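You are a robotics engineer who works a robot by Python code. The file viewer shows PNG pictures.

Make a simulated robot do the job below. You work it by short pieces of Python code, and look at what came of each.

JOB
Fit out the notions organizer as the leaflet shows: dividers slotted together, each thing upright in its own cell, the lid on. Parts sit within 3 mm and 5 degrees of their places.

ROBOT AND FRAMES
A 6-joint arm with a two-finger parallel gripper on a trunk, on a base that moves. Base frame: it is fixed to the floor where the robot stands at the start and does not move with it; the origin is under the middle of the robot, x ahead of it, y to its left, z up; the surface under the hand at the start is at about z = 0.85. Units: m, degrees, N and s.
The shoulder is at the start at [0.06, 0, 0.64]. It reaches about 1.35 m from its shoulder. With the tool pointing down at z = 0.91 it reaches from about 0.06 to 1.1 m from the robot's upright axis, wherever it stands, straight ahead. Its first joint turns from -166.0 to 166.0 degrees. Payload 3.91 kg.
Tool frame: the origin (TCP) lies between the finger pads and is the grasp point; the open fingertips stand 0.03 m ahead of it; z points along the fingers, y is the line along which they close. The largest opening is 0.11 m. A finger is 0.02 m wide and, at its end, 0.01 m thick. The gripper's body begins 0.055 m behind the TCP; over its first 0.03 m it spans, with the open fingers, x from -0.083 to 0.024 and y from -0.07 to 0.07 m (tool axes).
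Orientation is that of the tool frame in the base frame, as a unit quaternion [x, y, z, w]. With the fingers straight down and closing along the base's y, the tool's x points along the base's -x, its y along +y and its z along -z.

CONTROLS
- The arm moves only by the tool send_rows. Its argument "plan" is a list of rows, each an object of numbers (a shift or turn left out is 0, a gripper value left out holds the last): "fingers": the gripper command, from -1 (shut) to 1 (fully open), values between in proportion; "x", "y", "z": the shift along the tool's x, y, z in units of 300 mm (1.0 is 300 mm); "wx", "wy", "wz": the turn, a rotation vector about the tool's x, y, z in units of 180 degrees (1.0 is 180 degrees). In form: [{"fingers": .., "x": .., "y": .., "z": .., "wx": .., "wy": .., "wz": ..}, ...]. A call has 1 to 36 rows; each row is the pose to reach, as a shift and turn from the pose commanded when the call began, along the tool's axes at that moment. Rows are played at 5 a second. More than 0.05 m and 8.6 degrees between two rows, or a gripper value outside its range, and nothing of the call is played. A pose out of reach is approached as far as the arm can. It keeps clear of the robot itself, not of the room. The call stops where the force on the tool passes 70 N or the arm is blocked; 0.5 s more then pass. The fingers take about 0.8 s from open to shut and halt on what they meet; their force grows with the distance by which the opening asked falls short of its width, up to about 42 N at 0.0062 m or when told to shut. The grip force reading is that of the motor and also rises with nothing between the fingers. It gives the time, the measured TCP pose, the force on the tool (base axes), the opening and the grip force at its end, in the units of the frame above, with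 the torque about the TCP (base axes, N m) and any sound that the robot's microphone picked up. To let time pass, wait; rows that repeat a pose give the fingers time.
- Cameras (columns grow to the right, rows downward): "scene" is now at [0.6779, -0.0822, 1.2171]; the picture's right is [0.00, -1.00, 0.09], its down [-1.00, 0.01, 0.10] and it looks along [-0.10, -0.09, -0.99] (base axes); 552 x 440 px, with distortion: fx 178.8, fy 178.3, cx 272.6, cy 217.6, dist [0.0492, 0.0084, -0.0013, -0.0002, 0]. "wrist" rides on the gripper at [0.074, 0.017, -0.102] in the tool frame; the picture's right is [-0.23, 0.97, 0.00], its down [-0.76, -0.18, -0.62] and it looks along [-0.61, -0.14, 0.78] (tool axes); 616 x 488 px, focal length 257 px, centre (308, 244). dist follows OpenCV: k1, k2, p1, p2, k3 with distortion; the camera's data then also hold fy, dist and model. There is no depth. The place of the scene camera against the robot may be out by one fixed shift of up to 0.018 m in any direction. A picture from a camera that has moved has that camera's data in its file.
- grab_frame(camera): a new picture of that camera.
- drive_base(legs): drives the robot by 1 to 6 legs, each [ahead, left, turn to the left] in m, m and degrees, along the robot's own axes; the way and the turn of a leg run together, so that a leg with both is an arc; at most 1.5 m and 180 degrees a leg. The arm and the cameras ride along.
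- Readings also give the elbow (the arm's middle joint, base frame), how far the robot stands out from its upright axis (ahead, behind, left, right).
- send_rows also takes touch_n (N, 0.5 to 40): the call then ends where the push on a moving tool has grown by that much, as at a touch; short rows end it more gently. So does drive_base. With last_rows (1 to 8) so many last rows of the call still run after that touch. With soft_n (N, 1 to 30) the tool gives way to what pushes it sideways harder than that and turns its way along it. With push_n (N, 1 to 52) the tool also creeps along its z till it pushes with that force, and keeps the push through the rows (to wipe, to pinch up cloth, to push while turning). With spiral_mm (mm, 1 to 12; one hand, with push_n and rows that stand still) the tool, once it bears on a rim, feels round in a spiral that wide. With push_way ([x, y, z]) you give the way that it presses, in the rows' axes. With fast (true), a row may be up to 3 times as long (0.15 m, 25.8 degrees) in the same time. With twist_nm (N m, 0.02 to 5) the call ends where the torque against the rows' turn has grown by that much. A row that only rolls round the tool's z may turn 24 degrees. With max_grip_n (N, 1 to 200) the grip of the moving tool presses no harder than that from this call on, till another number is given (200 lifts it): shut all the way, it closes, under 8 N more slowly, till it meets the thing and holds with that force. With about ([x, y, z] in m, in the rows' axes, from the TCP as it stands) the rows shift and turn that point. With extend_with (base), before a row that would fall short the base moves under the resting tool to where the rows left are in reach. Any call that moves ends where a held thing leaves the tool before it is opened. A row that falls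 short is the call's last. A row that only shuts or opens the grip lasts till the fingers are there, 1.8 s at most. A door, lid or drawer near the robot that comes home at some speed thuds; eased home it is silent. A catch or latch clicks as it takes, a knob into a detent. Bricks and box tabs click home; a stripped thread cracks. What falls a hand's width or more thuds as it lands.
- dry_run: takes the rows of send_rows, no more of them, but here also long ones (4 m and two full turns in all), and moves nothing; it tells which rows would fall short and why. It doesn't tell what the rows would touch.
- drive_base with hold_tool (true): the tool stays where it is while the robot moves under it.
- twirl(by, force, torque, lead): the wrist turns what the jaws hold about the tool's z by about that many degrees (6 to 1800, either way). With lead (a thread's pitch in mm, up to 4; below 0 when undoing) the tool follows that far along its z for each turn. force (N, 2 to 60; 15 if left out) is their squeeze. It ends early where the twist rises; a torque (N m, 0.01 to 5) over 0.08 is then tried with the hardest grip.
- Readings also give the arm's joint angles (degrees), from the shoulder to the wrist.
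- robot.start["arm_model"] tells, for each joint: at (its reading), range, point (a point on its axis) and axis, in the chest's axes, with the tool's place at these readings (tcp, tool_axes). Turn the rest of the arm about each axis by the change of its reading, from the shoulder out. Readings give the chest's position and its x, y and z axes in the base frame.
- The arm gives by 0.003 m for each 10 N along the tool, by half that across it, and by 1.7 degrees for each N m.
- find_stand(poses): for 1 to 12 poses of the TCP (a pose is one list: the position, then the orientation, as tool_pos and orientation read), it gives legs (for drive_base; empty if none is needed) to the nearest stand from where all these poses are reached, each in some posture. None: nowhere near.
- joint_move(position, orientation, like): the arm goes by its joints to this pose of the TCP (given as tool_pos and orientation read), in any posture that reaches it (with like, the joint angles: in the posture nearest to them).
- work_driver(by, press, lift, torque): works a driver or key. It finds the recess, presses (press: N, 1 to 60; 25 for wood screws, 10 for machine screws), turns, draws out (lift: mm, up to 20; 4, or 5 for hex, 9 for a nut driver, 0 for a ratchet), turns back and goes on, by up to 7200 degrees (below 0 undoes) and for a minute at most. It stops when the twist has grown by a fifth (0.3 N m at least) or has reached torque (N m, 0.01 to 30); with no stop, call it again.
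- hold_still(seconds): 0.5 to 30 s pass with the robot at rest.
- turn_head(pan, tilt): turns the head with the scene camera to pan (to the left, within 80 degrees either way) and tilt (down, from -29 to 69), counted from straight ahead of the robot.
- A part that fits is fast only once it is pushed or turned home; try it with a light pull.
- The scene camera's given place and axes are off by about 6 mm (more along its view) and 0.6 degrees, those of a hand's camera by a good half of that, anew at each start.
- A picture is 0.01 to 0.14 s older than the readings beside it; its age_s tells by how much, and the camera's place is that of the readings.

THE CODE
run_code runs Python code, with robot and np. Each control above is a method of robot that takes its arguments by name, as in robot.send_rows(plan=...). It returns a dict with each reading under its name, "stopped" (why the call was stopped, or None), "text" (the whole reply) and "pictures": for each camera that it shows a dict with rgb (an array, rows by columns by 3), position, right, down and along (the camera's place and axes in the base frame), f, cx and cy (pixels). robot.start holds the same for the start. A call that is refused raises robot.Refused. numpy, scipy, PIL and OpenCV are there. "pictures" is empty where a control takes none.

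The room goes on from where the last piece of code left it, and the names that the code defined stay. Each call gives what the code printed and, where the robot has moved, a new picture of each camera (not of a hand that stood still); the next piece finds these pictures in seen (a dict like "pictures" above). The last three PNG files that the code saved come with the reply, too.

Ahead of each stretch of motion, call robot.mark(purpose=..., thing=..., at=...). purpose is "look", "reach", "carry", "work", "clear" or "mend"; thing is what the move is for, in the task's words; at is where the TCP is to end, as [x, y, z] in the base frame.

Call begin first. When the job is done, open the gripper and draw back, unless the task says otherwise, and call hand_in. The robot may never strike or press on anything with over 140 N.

Request:
begin()

```text
The code runs in /workdir/runs/start0.
time_s: 0.0
tool_pos: [0.5796, -0.0728, 1.2032]
orientation: [0.0, 1.0, -0.001, 0.0]
contact_force: [-0.2, 0.2, 0.4]
ft_torque: [0.03, -0.01, -0.01]
finger_gap: 0.11
grasp_force: 0.1
joint angles: [7.9, -4.5, 0.0, 80.7, 0.0, 103.7, -7.9]
elbow: [0.0584, 0.002, 1.2338]
robot x, y, heading: [-0.0023, 0.0032, 0.1]
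stands out: [0.702, 0.305, 0.305, 0.305]
chest position: [0.0615, -0.0015, 0.6391]
chest axes: [[1.0, 0.0, -0.0025], [0.0, 1.0, 0.0002], [0.0025, -0.0002, 1.0]]
head pan, tilt: [-5.0, 5.5]
at 0 s; pictures: scene, wrist
```

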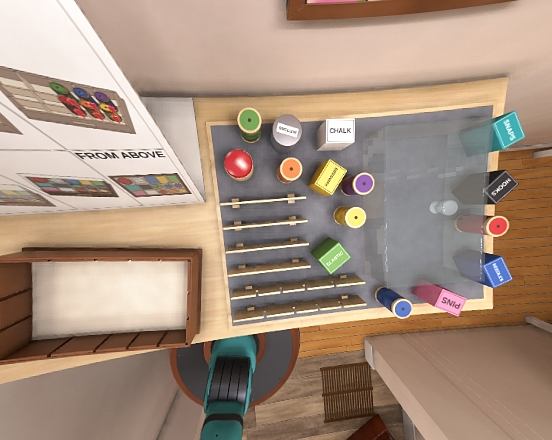

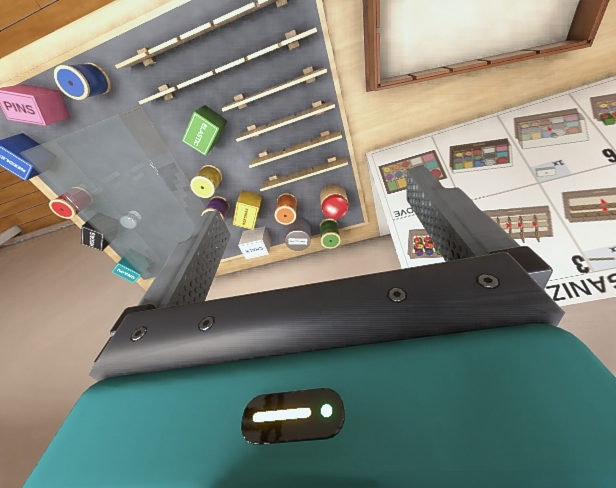

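```python
from PIL import Image
import cv2, json, os
print(os.getcwd())
s=robot.start
print(s.keys())
for k,v in s.items():
    if k not in('pictures',): print(k,':',v)
for c,p in s['pictures'].items():
    print(c,{k:(v if k!='rgb' else v.shape) for k,v in p.items()})
    Image.fromarray(p['rgb']).resize((p['rgb'].shape[1]*3,p['rgb'].shape[0]*3),Image.LANCZOS).save(f'{c}0.png')
```

```text
/workdir/runs/start0
dict_keys(['stopped', 'text', 'time_s', 'tool_pos', 'orientation', 'contact_force', 'ft_torque', 'finger_gap', 'grasp_force', 'joint angles', 'elbow', 'robot x, y, heading', 'stands out', 'chest position', 'chest axes', 'head pan, tilt', 'pictures', 'arm_model'])
stopped : None
text : time_s: 0.0
tool_pos: [0.5796, -0.0728, 1.2032]
orientation: [0.0, 1.0, -0.001, 0.0]
contact_force: [-0.2, 0.2, 0.4]
ft_torque: [0.03, -0.01, -0.01]
finger_gap: 0.11
grasp_force: 0.1
joint angles: [7.9, -4.5, 0.0, 80.7, 0.0, 103.7, -7.9]
elbow: [0.0584, 0.002, 1.2338]
robot x, y, heading: [-0.0023, 0.0032, 0.1]
stands out: [0.702, 0.305, 0.305, 0.305]
chest position: [0.0615, -0.0015, 0.6391]
chest axes: [[1.0, 0.0, -0.0025], [0.0, 1.0, 0.0002], [0.0025, -0.0002, 1.0]]
head pan, tilt: [-5.0, 5.5]
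time_s : 0.0
tool_pos : [0.5796, -0.0728, 1.2032]
orientation : [0.0, 1.0, -0.001, 0.0]
contact_force : [-0.2, 0.2, 0.4]
ft_torque : [0.03, -0.01, -0.01]
finger_gap : 0.11
grasp_force : 0.1
joint angles : [7.9, -4.5, 0.0, 80.7, 0.0, 103.7, -7.9]
elbow : [0.0584, 0.002, 1.2338]
robot x, y, heading : [-0.0023, 0.0032, 0.1]
stands out : [0.702, 0.305, 0.305, 0.305]
chest position : [0.0615, -0.0015, 0.6391]
chest axes : [[1.0, 0.0, -0.0025], [0.0, 1.0, 0.0002], [0.0025, -0.0002, 1.0]]
head pan, tilt : [-5.0, 5.5]
arm_model : {'at': [7.93, -4.47, 0.0, 80.73, 0.01, 103.65, -7.93], 'range': [[-164.0, 164.0], [-84.0, 118.0], [0.0, 0.0], [2.0, 147.0], [-164.0, 164.0], [-115.0, 115.0], [-172.0, 172.0]], 'point': [[-0.0012, 0.0001, -0.1493], [-0.0016, 0.0001, 0.0007], [-0.0158, 0.0021, 0.1779], [-0.0032, 0.0003, 0.5953], [0.1542, -0.0216, 0.6822], [0.5119, -0.0715, 0.7715], [0.5122, -0.0715, 0.7015]], 'axis': [[0.0025, -0.0002, -1.0], [0.138, 0.9904, 0.0001], [0.0, 0.0, 0.0], [0.138, 0.9904, 0.0001], [0.9615, -0.134, 0.24], [0.1379, 0.9904, 0.0003], [0.0041, -0.0003, -1.0]], 'slides': [False, False, False, False, False, False, False], 'tcp': [0.5128, -0.0716, 0.5665], 'tool_axes': [[-1.0, 0.0, -0.0041], [0.0, 1.0, -0.0003], [0.0041, -0.0003, -1.0]]}
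scene {'position': array([ 0.6779, -0.0822,  1.2171]), 'right': array([ 1.000e-04, -9.962e-01,  8.730e-02]), 'down': array([-0.9953,  0.0084,  0.0969]), 'along': array([-0.0972, -0.0869, -0.9915]), 'f': 178.8, 'cx': 272.6, 'cy': 217.6, 'fy': 178.3, 'dist': array([ 0.0492,  0.0084, -0.0013, -0.0002,  0.    ]), 'model': 'radial', 'age_s': 0.068, 'rgb': (440, 552, 3)}
wrist {'position': array([ 0.5053, -0.0548,  1.3044]), 'right': array([2.264e-01, 9.741e-01, 1.000e-04]), 'down': array([ 0.7625, -0.1774,  0.6221]), 'along': array([ 0.606 , -0.1408, -0.7829]), 'f': 257.0, 'cx': 308.0, 'cy': 244.0, 'age_s': 0.08, 'rgb': (488, 616, 3)}
at 0 s; pictures: scene0.png, wrist0.png
```

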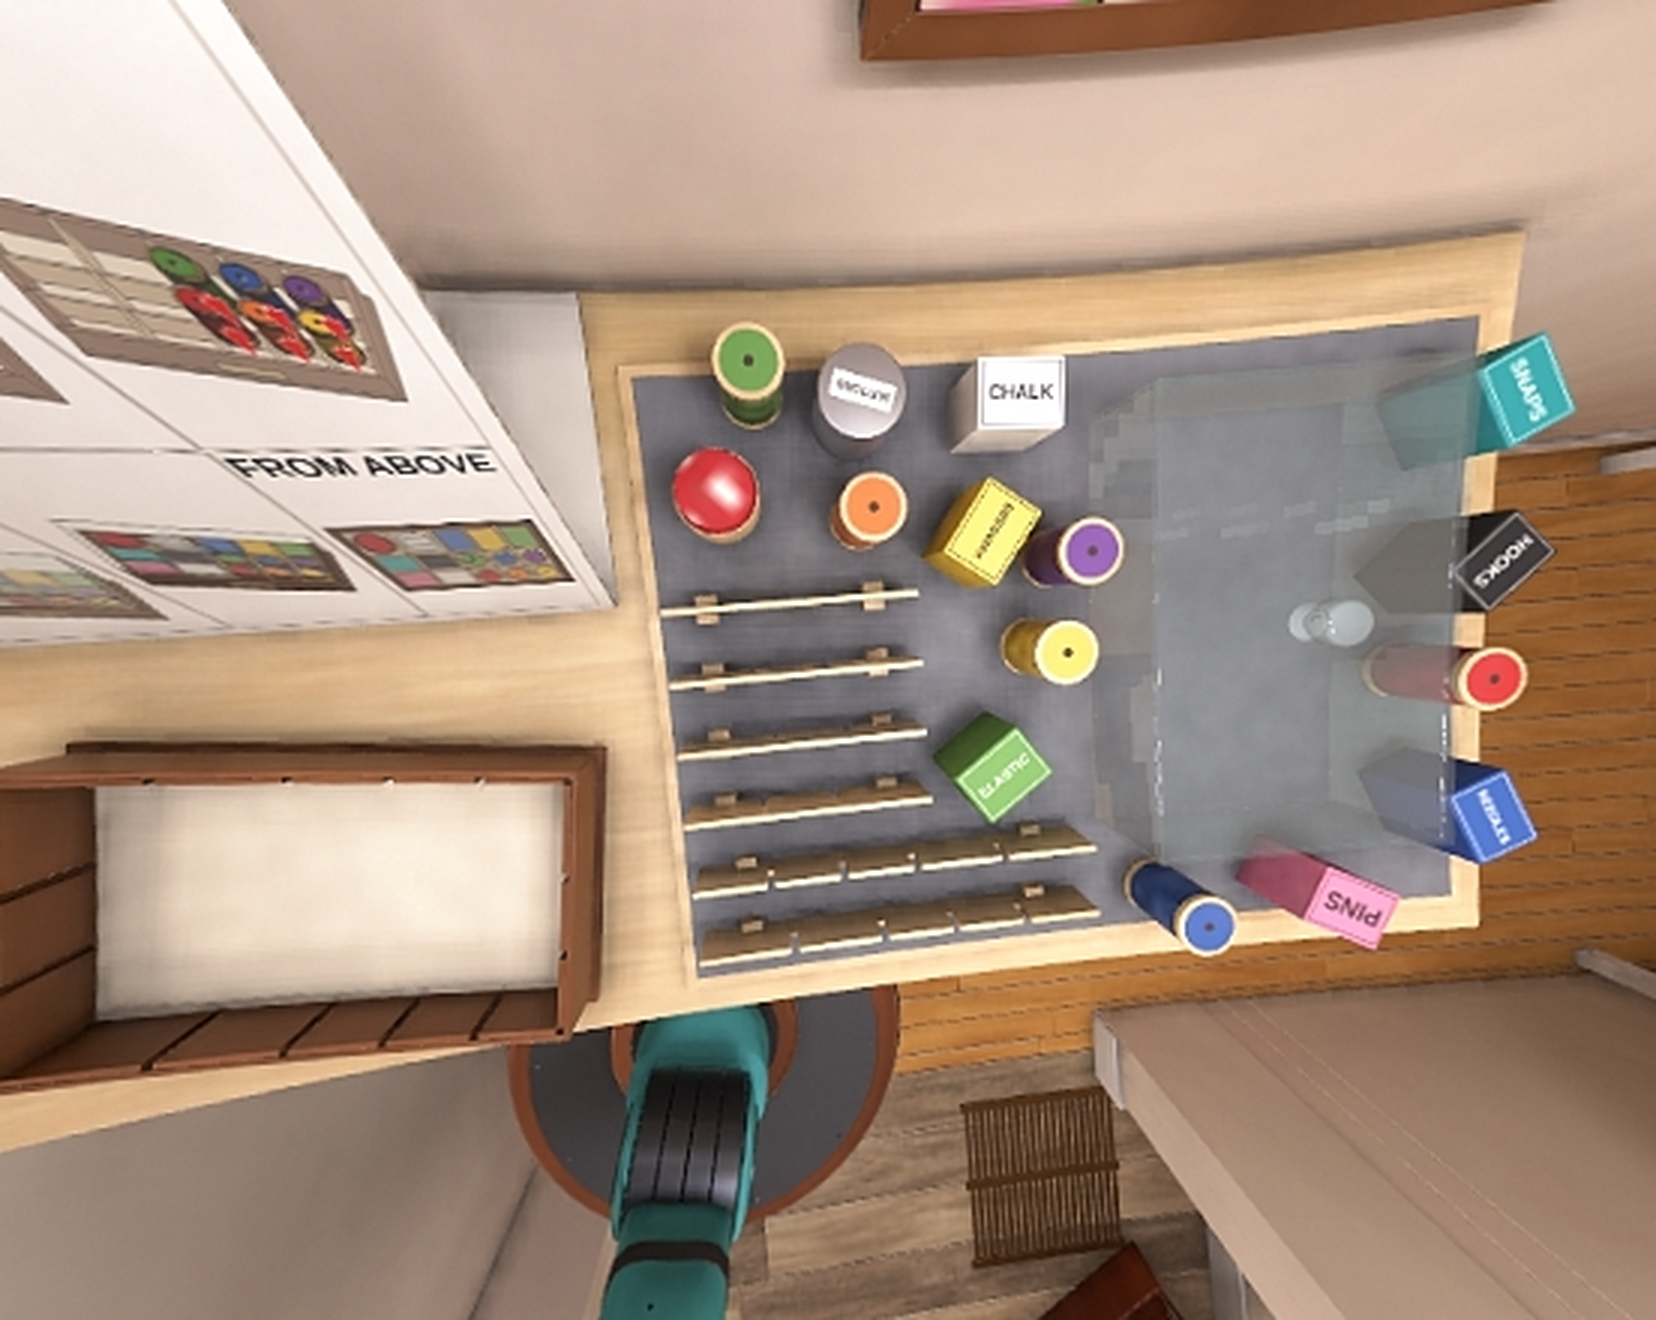

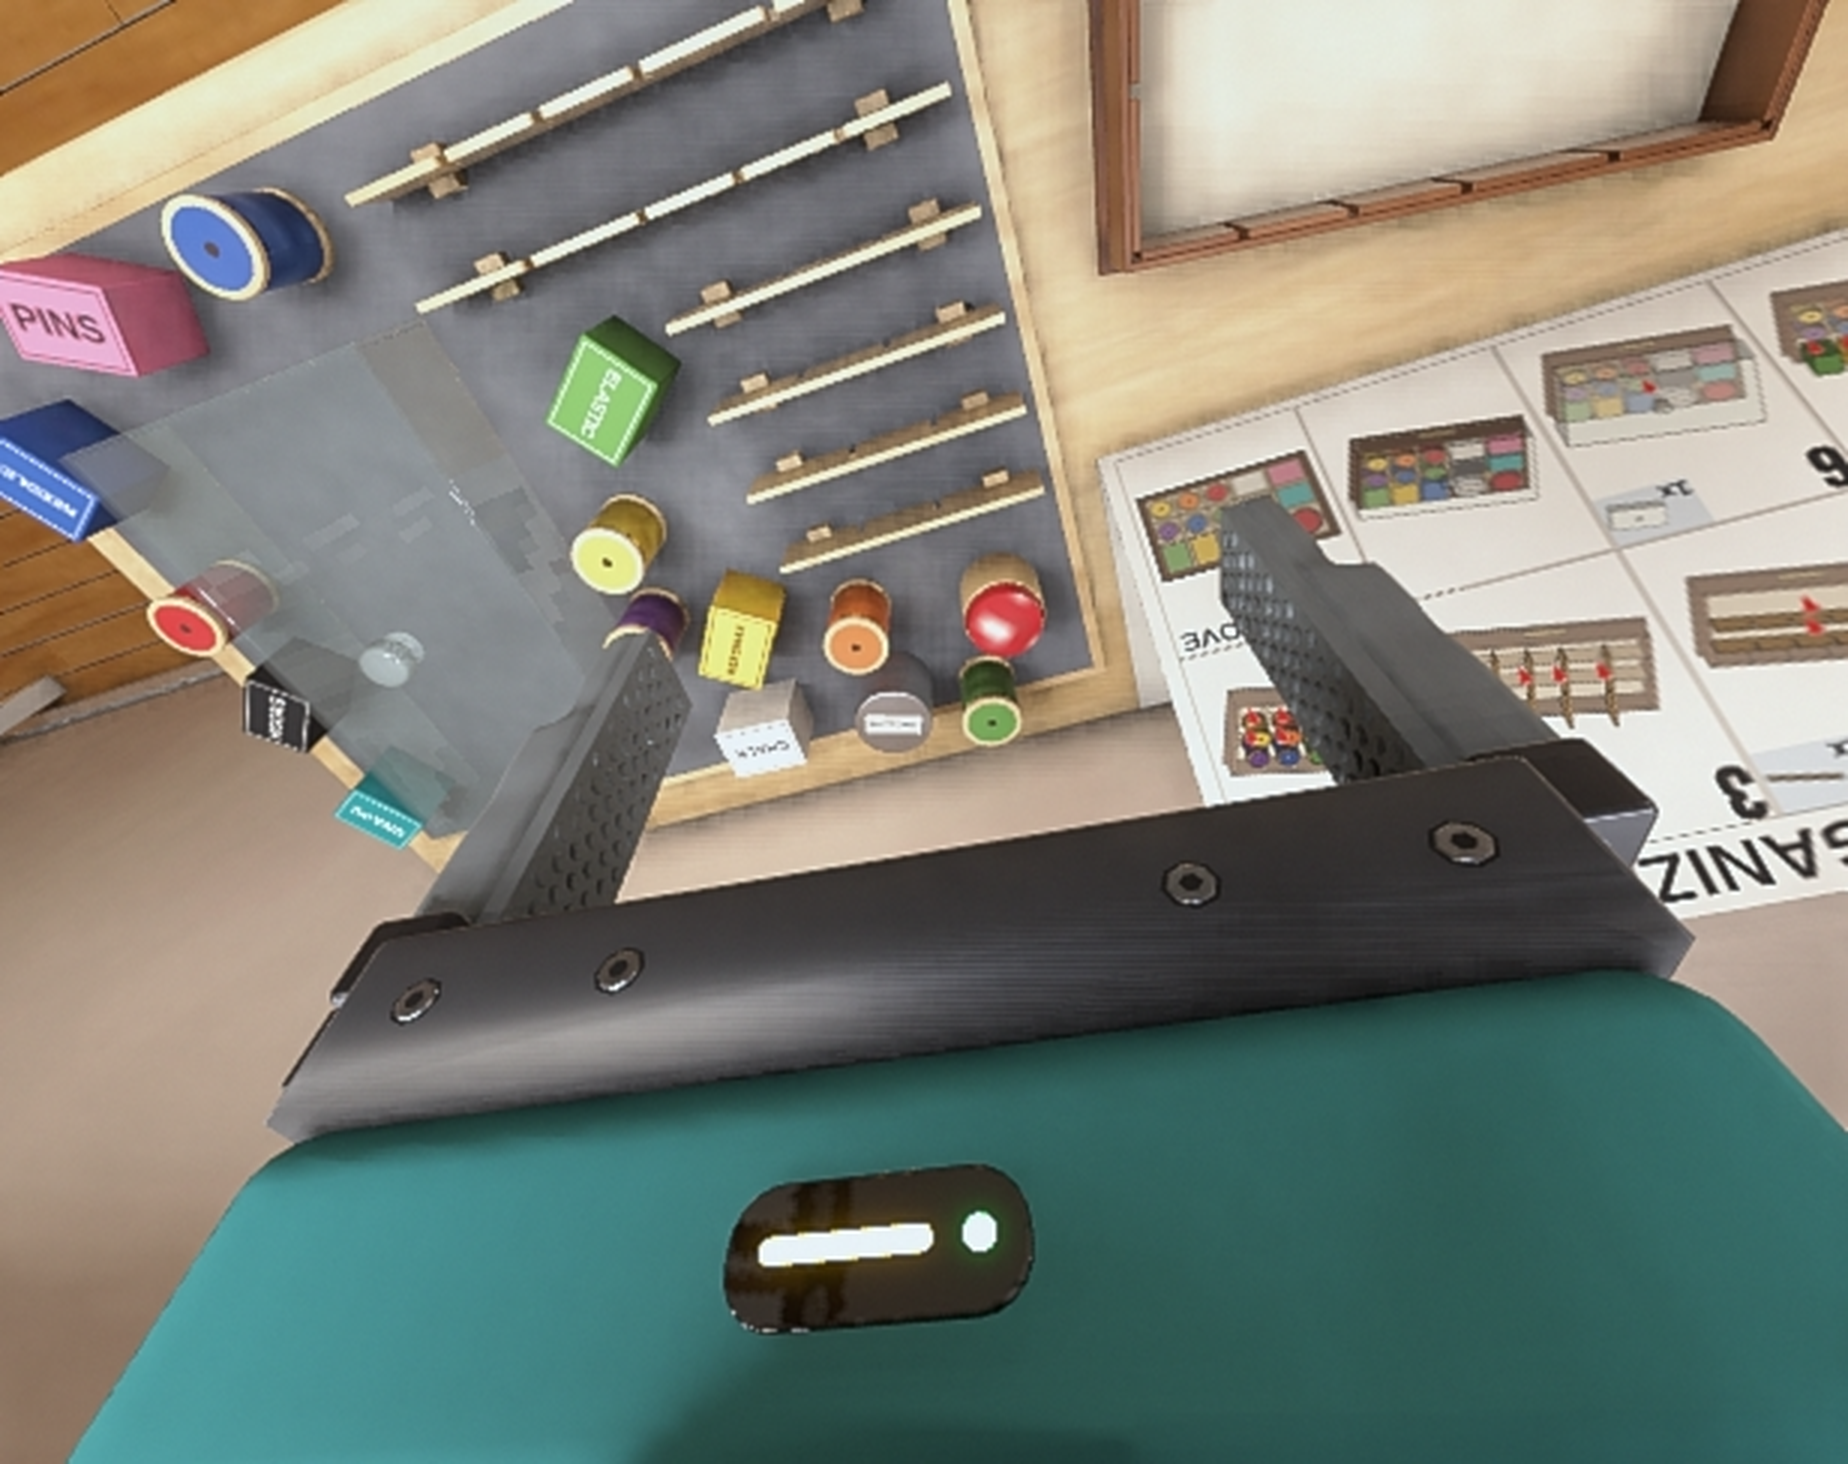

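```python
def save(p,name,k=3,box=None):
    im=Image.fromarray(p['rgb'] if isinstance(p,dict) else p)
    if box: im=im.crop(box)
    im.resize((int(im.width*k),int(im.height*k)),Image.LANCZOS).save(name)
P0=dict(s['pictures'])
robot.mark(purpose='look',thing='leaflet',at=[0.58,-0.073,1.203])
r=robot.turn_head(pan=45,tilt=-15)
print(r['text'])
for c,p in r['pictures'].items():
    print(c,{k:(v if k!='rgb' else v.shape) for k,v in p.items()})
S1=r['pictures']['scene']
save(S1,'s1.png')
```

```text
time_s: 1.6
tool_pos: [0.5798, -0.0731, 1.2031]
orientation: [0.0, 1.0, -0.001, 0.0]
contact_force: [-0.5, 0.0, -0.3]
ft_torque: [0.0, 0.0, -0.01]
finger_gap: 0.11
grasp_force: 0.0
joint angles: [8.0, -4.4, 0.0, 80.7, 0.0, 103.7, -8.0]
elbow: [0.0584, 0.002, 1.2338]
robot x, y, heading: [-0.0023, 0.0032, 0.1]
stands out: [0.727, 0.305, 0.305, 0.305]
chest position: [0.0615, -0.0015, 0.6391]
chest axes: [[1.0, 0.0, -0.0025], [0.0, 1.0, 0.0002], [0.0025, -0.0002, 1.0]]
head pan, tilt: [45.0, -15.0]
Traceback (most recent call last):
  File "code2", line 12, in <module>
    S1=r['pictures']['scene']
       ~~~~~~~~~~~~~^^^^^^^^^
KeyError: 'scene'
at 2 s; pictures: scene, wrist
```

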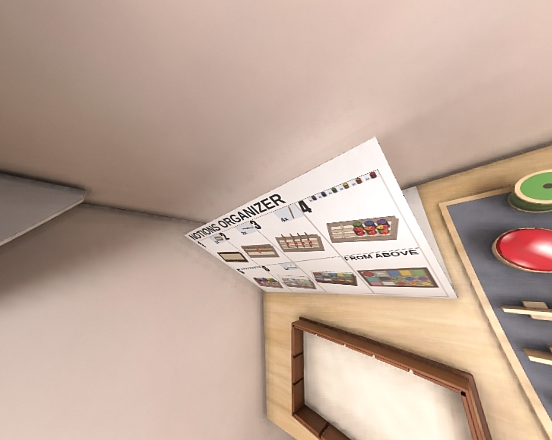

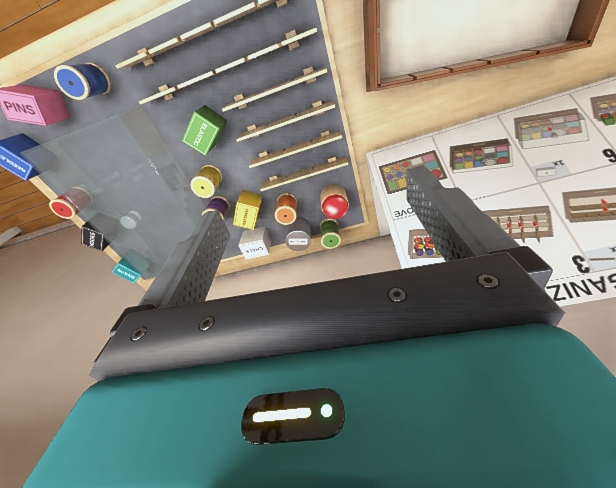

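```python
for c,p in seen.items():
    print(c,{k:(v if k!='rgb' else v.shape) for k,v in p.items()})
S1=seen['scene']
save(S1,'s1.png',k=6,box=(170,120,470,310))
```

```text
scene {'position': array([7.1780e-01, 9.0000e-04, 1.2589e+00]), 'right': array([-0.0013, -0.707 , -0.7072]), 'down': array([-0.9664,  0.1826, -0.1807]), 'along': array([ 0.2569,  0.6833, -0.6835]), 'f': 178.8, 'cx': 272.6, 'cy': 217.6, 'fy': 178.3, 'dist': array([ 0.0492,  0.0084, -0.0013, -0.0002,  0.    ]), 'model': 'radial', 'age_s': 0.087, 'rgb': (440, 552, 3)}
wrist {'position': array([ 0.5056, -0.055 ,  1.3044]), 'right': array([2.263e-01, 9.741e-01, 1.000e-04]), 'down': array([ 0.7631, -0.1774,  0.6213]), 'along': array([ 0.6053, -0.1406, -0.7835]), 'f': 257.0, 'cx': 308.0, 'cy': 244.0, 'age_s': 0.098, 'rgb': (488, 616, 3)}
at 2 s; pictures: s1.png
```

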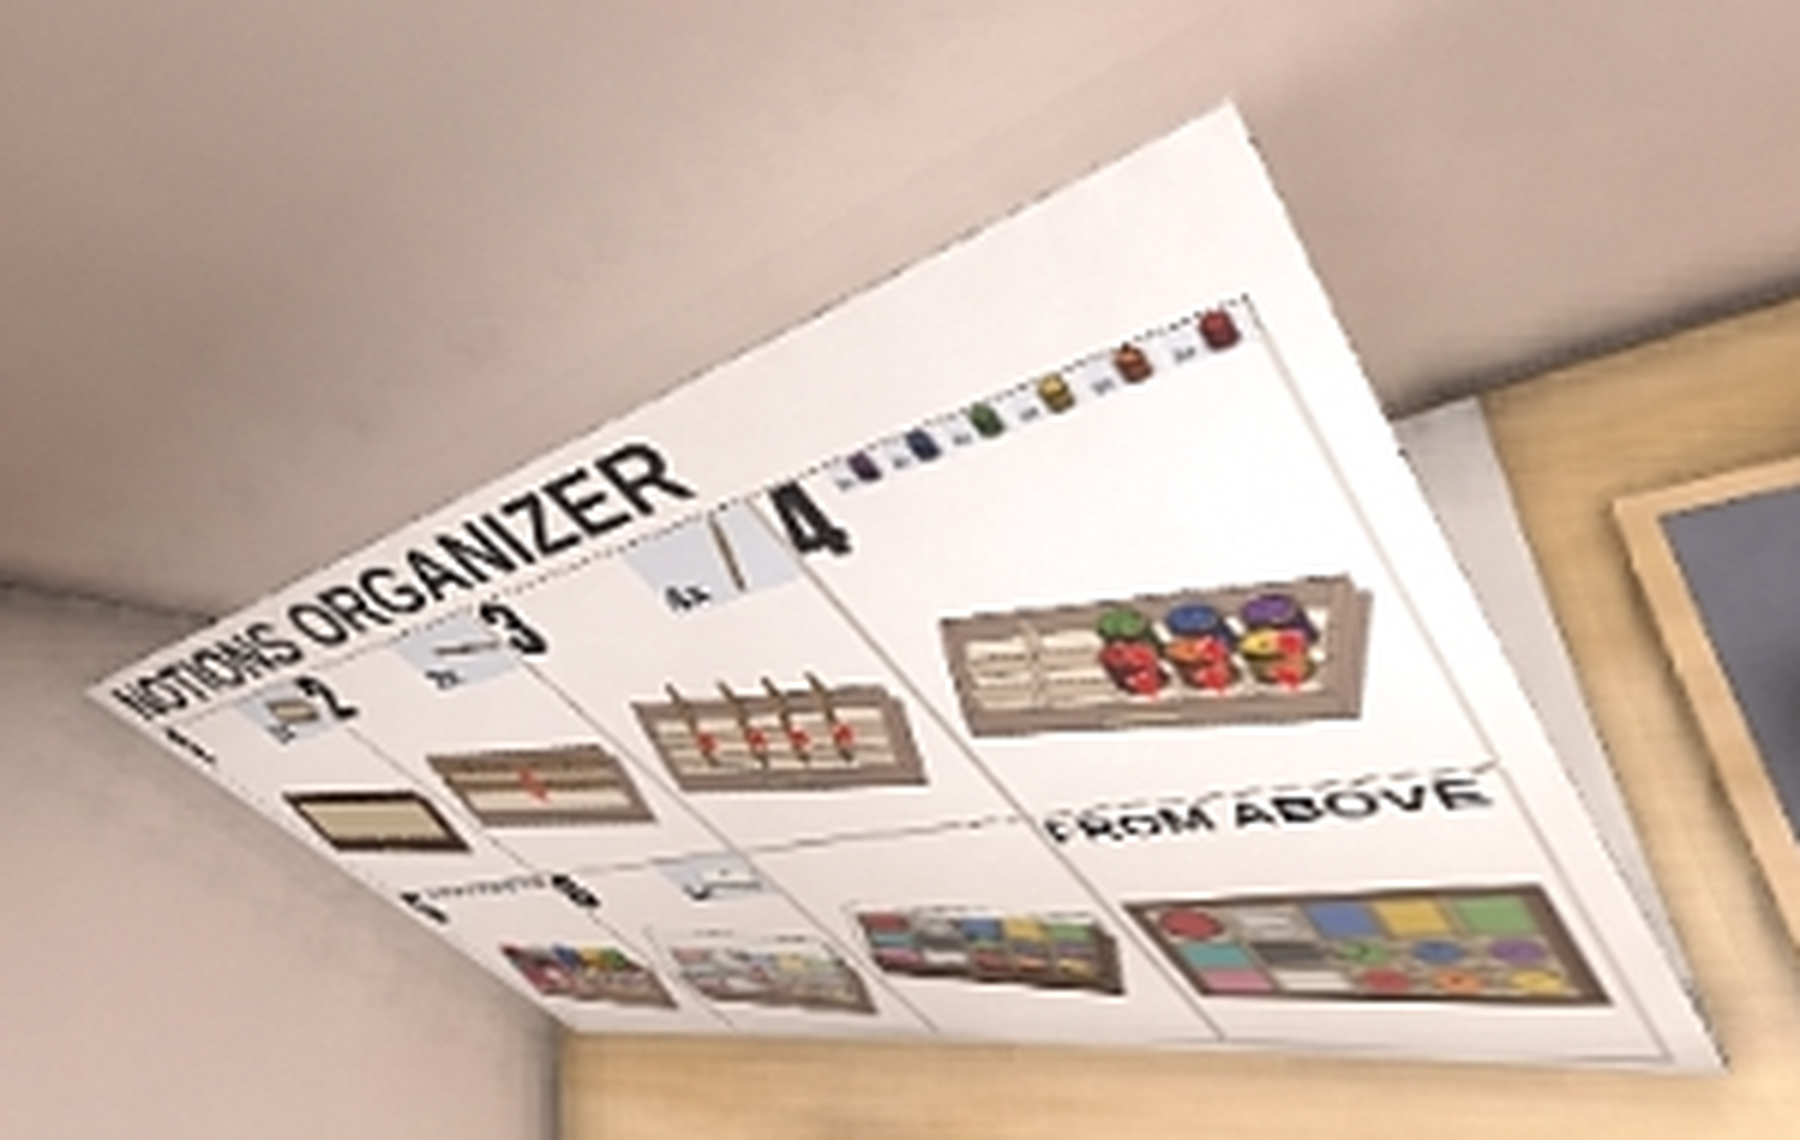

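```python
from scipy.spatial.transform import Rotation as Rot
np.set_printoptions(precision=4,suppress=True,linewidth=160)
def Kd(p):
    K=np.array([[p['f'],0,p['cx']],[0,p.get('fy',p['f']),p['cy']],[0,0,1.]])
    d=np.array(p.get('dist',np.zeros(5)),float)
    return K,d
def Rc(p):
    R=np.stack([p['right'],p['down'],p['along']],1).astype(float)
    U,_,Vt=np.linalg.svd(R); return U@Vt
def proj(p,X):
    X=np.asarray(X,float); sh=X.shape[:-1]
    Y=(X.reshape(-1,3)-p['position'])@Rc(p)
    K,d=Kd(p)
    z=Y[:,2].copy(); bad=z<1e-3; z[bad]=1e-3
    x=Y[:,0]/z;y=Y[:,1]/z;r2=x*x+y*y
    k=1+d[0]*r2+d[1]*r2**2+d[4]*r2**3
    xd=x*k+2*d[2]*x*y+d[3]*(r2+2*x*x); yd=y*k+d[2]*(r2+2*y*y)+2*d[3]*x*y
    uv=np.stack([K[0,0]*xd+K[0,2],K[1,1]*yd+K[1,2]],1); uv[bad]=-1e4
    return uv.reshape(sh+(2,))
def ray(p,uv):
    K,d=Kd(p); uv=np.asarray(uv,float).reshape(-1,1,2)
    n=cv2.undistortPointsIter(uv,K,d,None,None,(cv2.TERM_CRITERIA_COUNT|cv2.TERM_CRITERIA_EPS,100,1e-10)).reshape(-1,2)
    D=np.c_[n,np.ones(len(n))]@Rc(p).T
    return D/np.linalg.norm(D,axis=1,keepdims=True)
def onz(p,uv,z):
    D=ray(p,uv); t=(z-p['position'][2])/D[:,2]
    X=p['position']+D*t[:,None]
    return X[0] if len(X)==1 else X
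def tri(obs):
    A=np.zeros((3,3));b=np.zeros(3)
    for p,uv in obs:
        d=ray(p,uv)[0];M=np.eye(3)-np.outer(d,d);A+=M;b+=M@p['position']
    X=np.linalg.solve(A,b)
    return X,[np.round(proj(p,X)-np.array(uv),1) for p,uv in obs]
def planeview(p,o,ex,ey,w,h,res):
    u,v=np.meshgrid(np.arange(int(w/res))*res,np.arange(int(h/res))*res)
    X=np.array(o)+u[...,None]*np.array(ex)+v[...,None]*np.array(ey)
    uv=proj(p,X).astype(np.float32)
    return cv2.remap(p['rgb'],uv[...,0],uv[...,1],cv2.INTER_CUBIC)
def ortho(p,z,x0,x1,y0,y1,res=0.0005,name=None,grid=0.05):
    im=planeview(p,[x1,y1,z],[0,-1,0],[-1,0,0],y1-y0,x1-x0,res).copy()
    if grid:
        for x in np.arange(np.ceil(x0/grid)*grid,x1,grid):
            v=int(round((x1-x)/res)); cv2.line(im,(0,v),(12,v),(255,0,0),1); cv2.putText(im,f'{x:.3f}',(14,v+4),0,0.45,(255,0,0),1)
            for y in np.arange(np.ceil(y0/grid)*grid,y1,grid):
                u=int(round((y1-y)/res)); cv2.drawMarker(im,(u,v),(255,0,255),cv2.MARKER_CROSS,7,1)
        for y in np.arange(np.ceil(y0/grid)*grid,y1,grid):
            u=int(round((y1-y)/res)); cv2.line(im,(u,0),(u,12),(255,0,0),1); cv2.putText(im,f'{y:.3f}',(u-22,26),0,0.45,(255,0,0),1)
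    if name: Image.fromarray(im).save(name)
    return im
S0=P0['scene'];W0=P0['wrist']
def q3(u,v,k=3): return ((u+0.5)/k-0.5,(v+0.5)/k-0.5)
pairs={'yel spool':((1067,652),(607,562)),'orange':((873,506),(856,647)),'green':((748,359),(991,722)),'blue':((1209,927),(212,249)),'red':((1494,679),(185,628)),
'mat far left':((634,378),(1092,668)),'leaflet corner':((613,605),(1098,459)),'div1 left':((662,611),(1043,489)),'div1 right':((917,593),(781,569)),
'div4 left':((686,826),(980,211)),'div4 right':((932,799),(667,330)),'long1 right':((1096,848),(418,307)),'long2 right':((1100,912),(348,200)),'tray corner':((606,747),(1099,273))}
for k,(a,b) in pairs.items():
    print(k,tri([(S0,q3(*a)),(W0,q3(*b))]))
ortho(S0,0.85,0.35,0.95,-0.6,0.45,0.0006,'o0.png');
ortho(W0,0.85,0.35,0.95,-0.6,0.45,0.0006,'o1.png');
```

```text
yel spool (array([ 0.6483, -0.2596,  0.9176]), [array([ 3.7, -0. ]), array([ 3.3, -1.5])])
orange (array([ 0.7284, -0.1422,  0.925 ]), [array([3.2, 0.4]), array([ 3. , -0.5])])
green (array([ 0.7951, -0.0763,  0.9333]), [array([2.9, 1.3]), array([2.4, 0.3])])
blue (array([ 0.4779, -0.3532,  0.919 ]), [array([4. , 0.8]), array([ 4.4, -1.9])])
red (array([ 0.6301, -0.5172,  0.9152]), [array([ 6.1, -0.4]), array([ 3.1, -2.5])])
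mat far left (array([ 0.8008, -0.0098,  0.8889]), [array([1.8, 1. ]), array([1.5, 0.4])])
leaflet corner (array([0.6738, 0.0106, 0.8713]), [array([2.7, 0.9]), array([2.9, 0.6])])
div1 left (array([ 0.6711, -0.0242,  0.9016]), [array([2.6, 0.7]), array([2.7, 0.4])])
div1 right (array([ 0.6824, -0.1747,  0.9002]), [array([3.2, 0.3]), array([ 3.2, -0.8])])
div4 left (array([ 0.542 , -0.0342,  0.8981]), [array([2.4, 0.4]), array([3.2, 0. ])])
div4 right (array([ 0.5536, -0.1866,  0.898 ]), [array([2.8, 0.4]), array([ 3.5, -0.9])])
long1 right (array([ 0.5178, -0.2959,  0.8962]), [array([3.3, 0.5]), array([ 3.8, -1.5])])
long2 right (array([ 0.4747, -0.2998,  0.8963]), [array([3.2, 0.6]), array([ 4.2, -1.5])])
tray corner (array([0.5834, 0.0195, 0.8672]), [array([2.4, 0.5]), array([3. , 0.4])])
at 2 s; pictures: o0.png, o1.png
```

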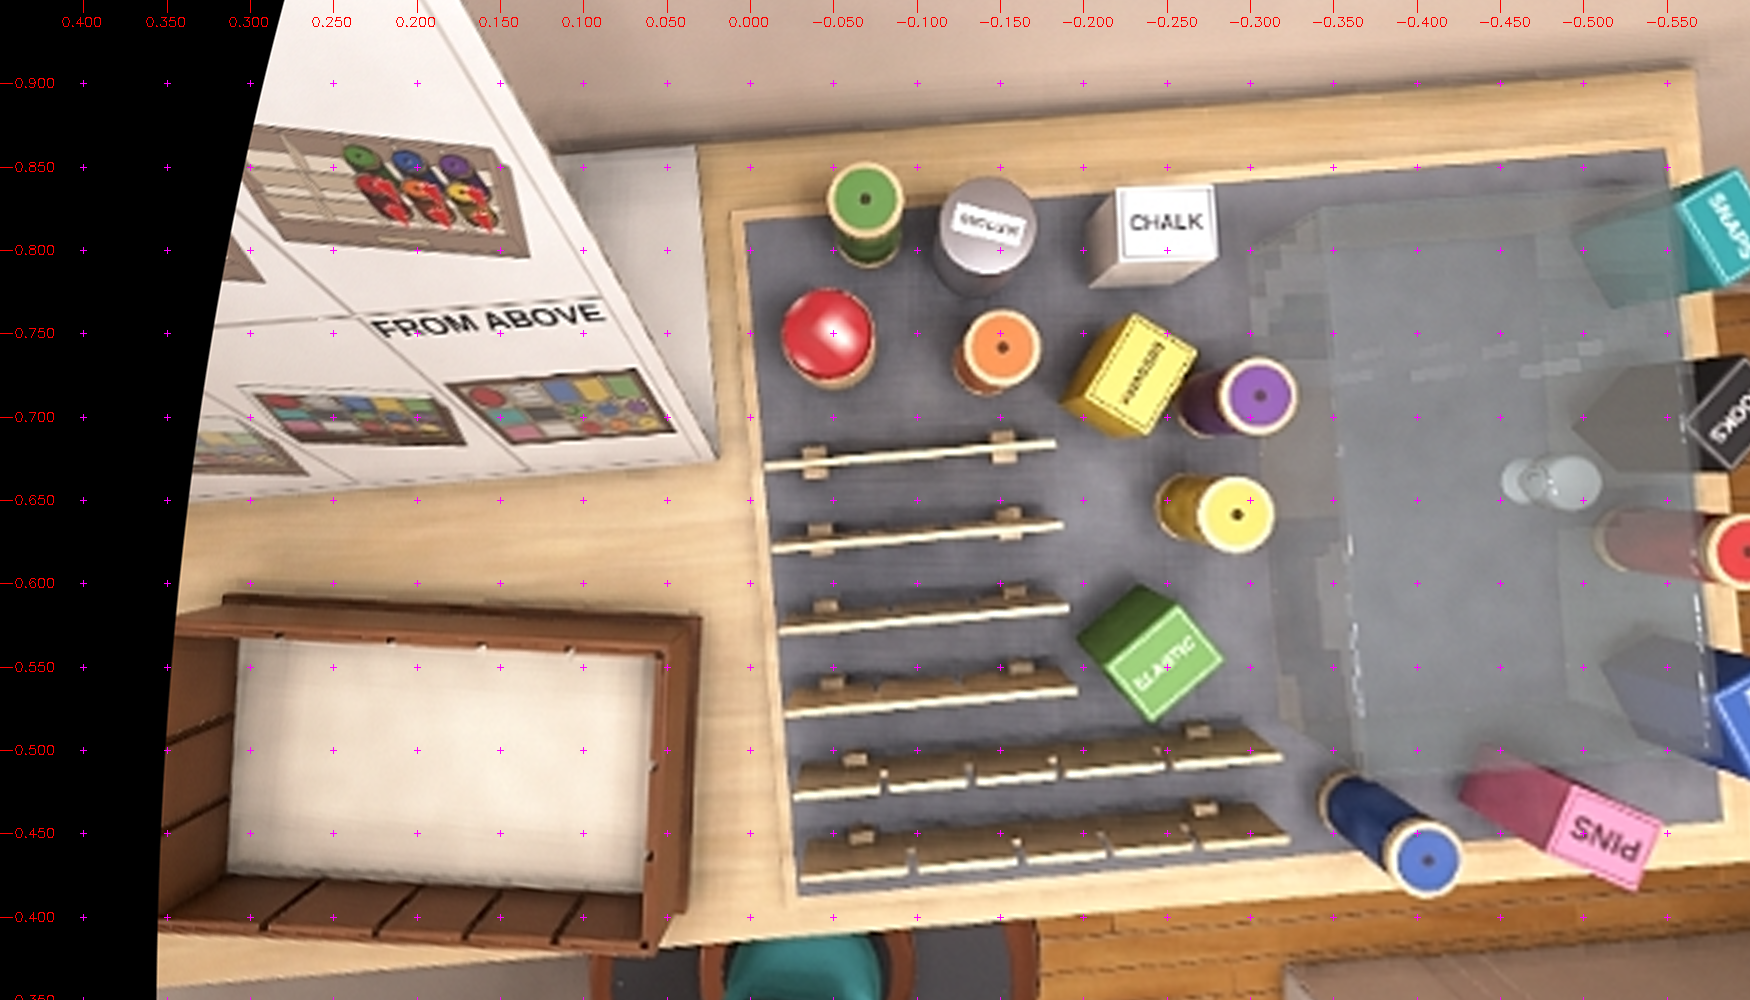

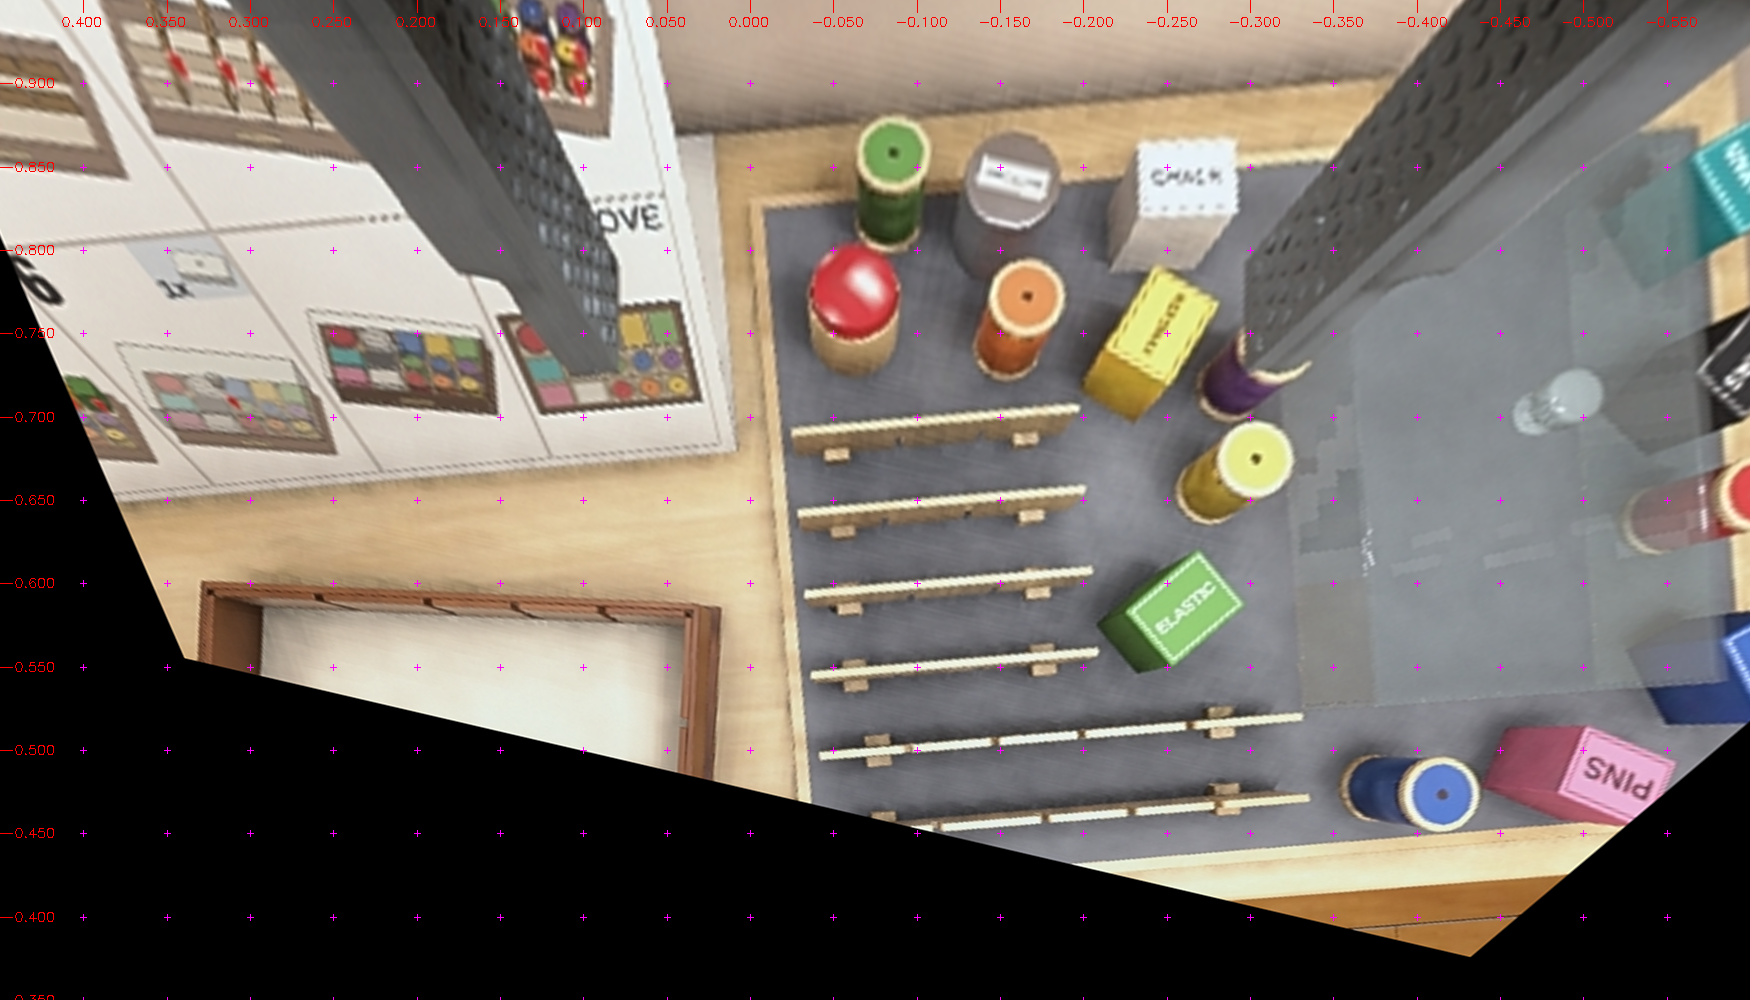

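```python
def q6(u,v): return (170+(u+0.5)/6-0.5,120+(v+0.5)/6-0.5)
br=onz(S1,q6(1728,1072),0.85); bl=onz(S1,q6(565,1030),0.85)
print(br,bl)
e=(br-bl)/np.linalg.norm(br-bl)
d=ray(S1,q6(1230,97))[0]; t=((br-S1['position'])@e)/(d@e); tr=S1['position']+d*t
print(tr,np.linalg.norm(tr-br),np.linalg.norm(br-bl))
up=(tr-br)/np.linalg.norm(tr-br); Hh=np.linalg.norm(tr-br); Ww=np.linalg.norm(br-bl)
tl=bl+up*Hh
LEAF=dict(tl=tl,e=e,up=up,W=Ww,H=Hh)
for nm,p in (('l1',S1),('l0',S0),('lw',W0)):
    Image.fromarray(planeview(p,tl-e*0.02+up*0.02,e,-up,Ww+0.04,Hh+0.04,0.0004)).save(nm+'.png')
```

```text
[0.6737 0.0218 0.85  ] [0.6389 0.4494 0.85  ]
[0.8271 0.0342 1.1006] 0.2940923101121944 0.4290099855208925
at 2 s; pictures: l1.png, l0.png, lw.png
```

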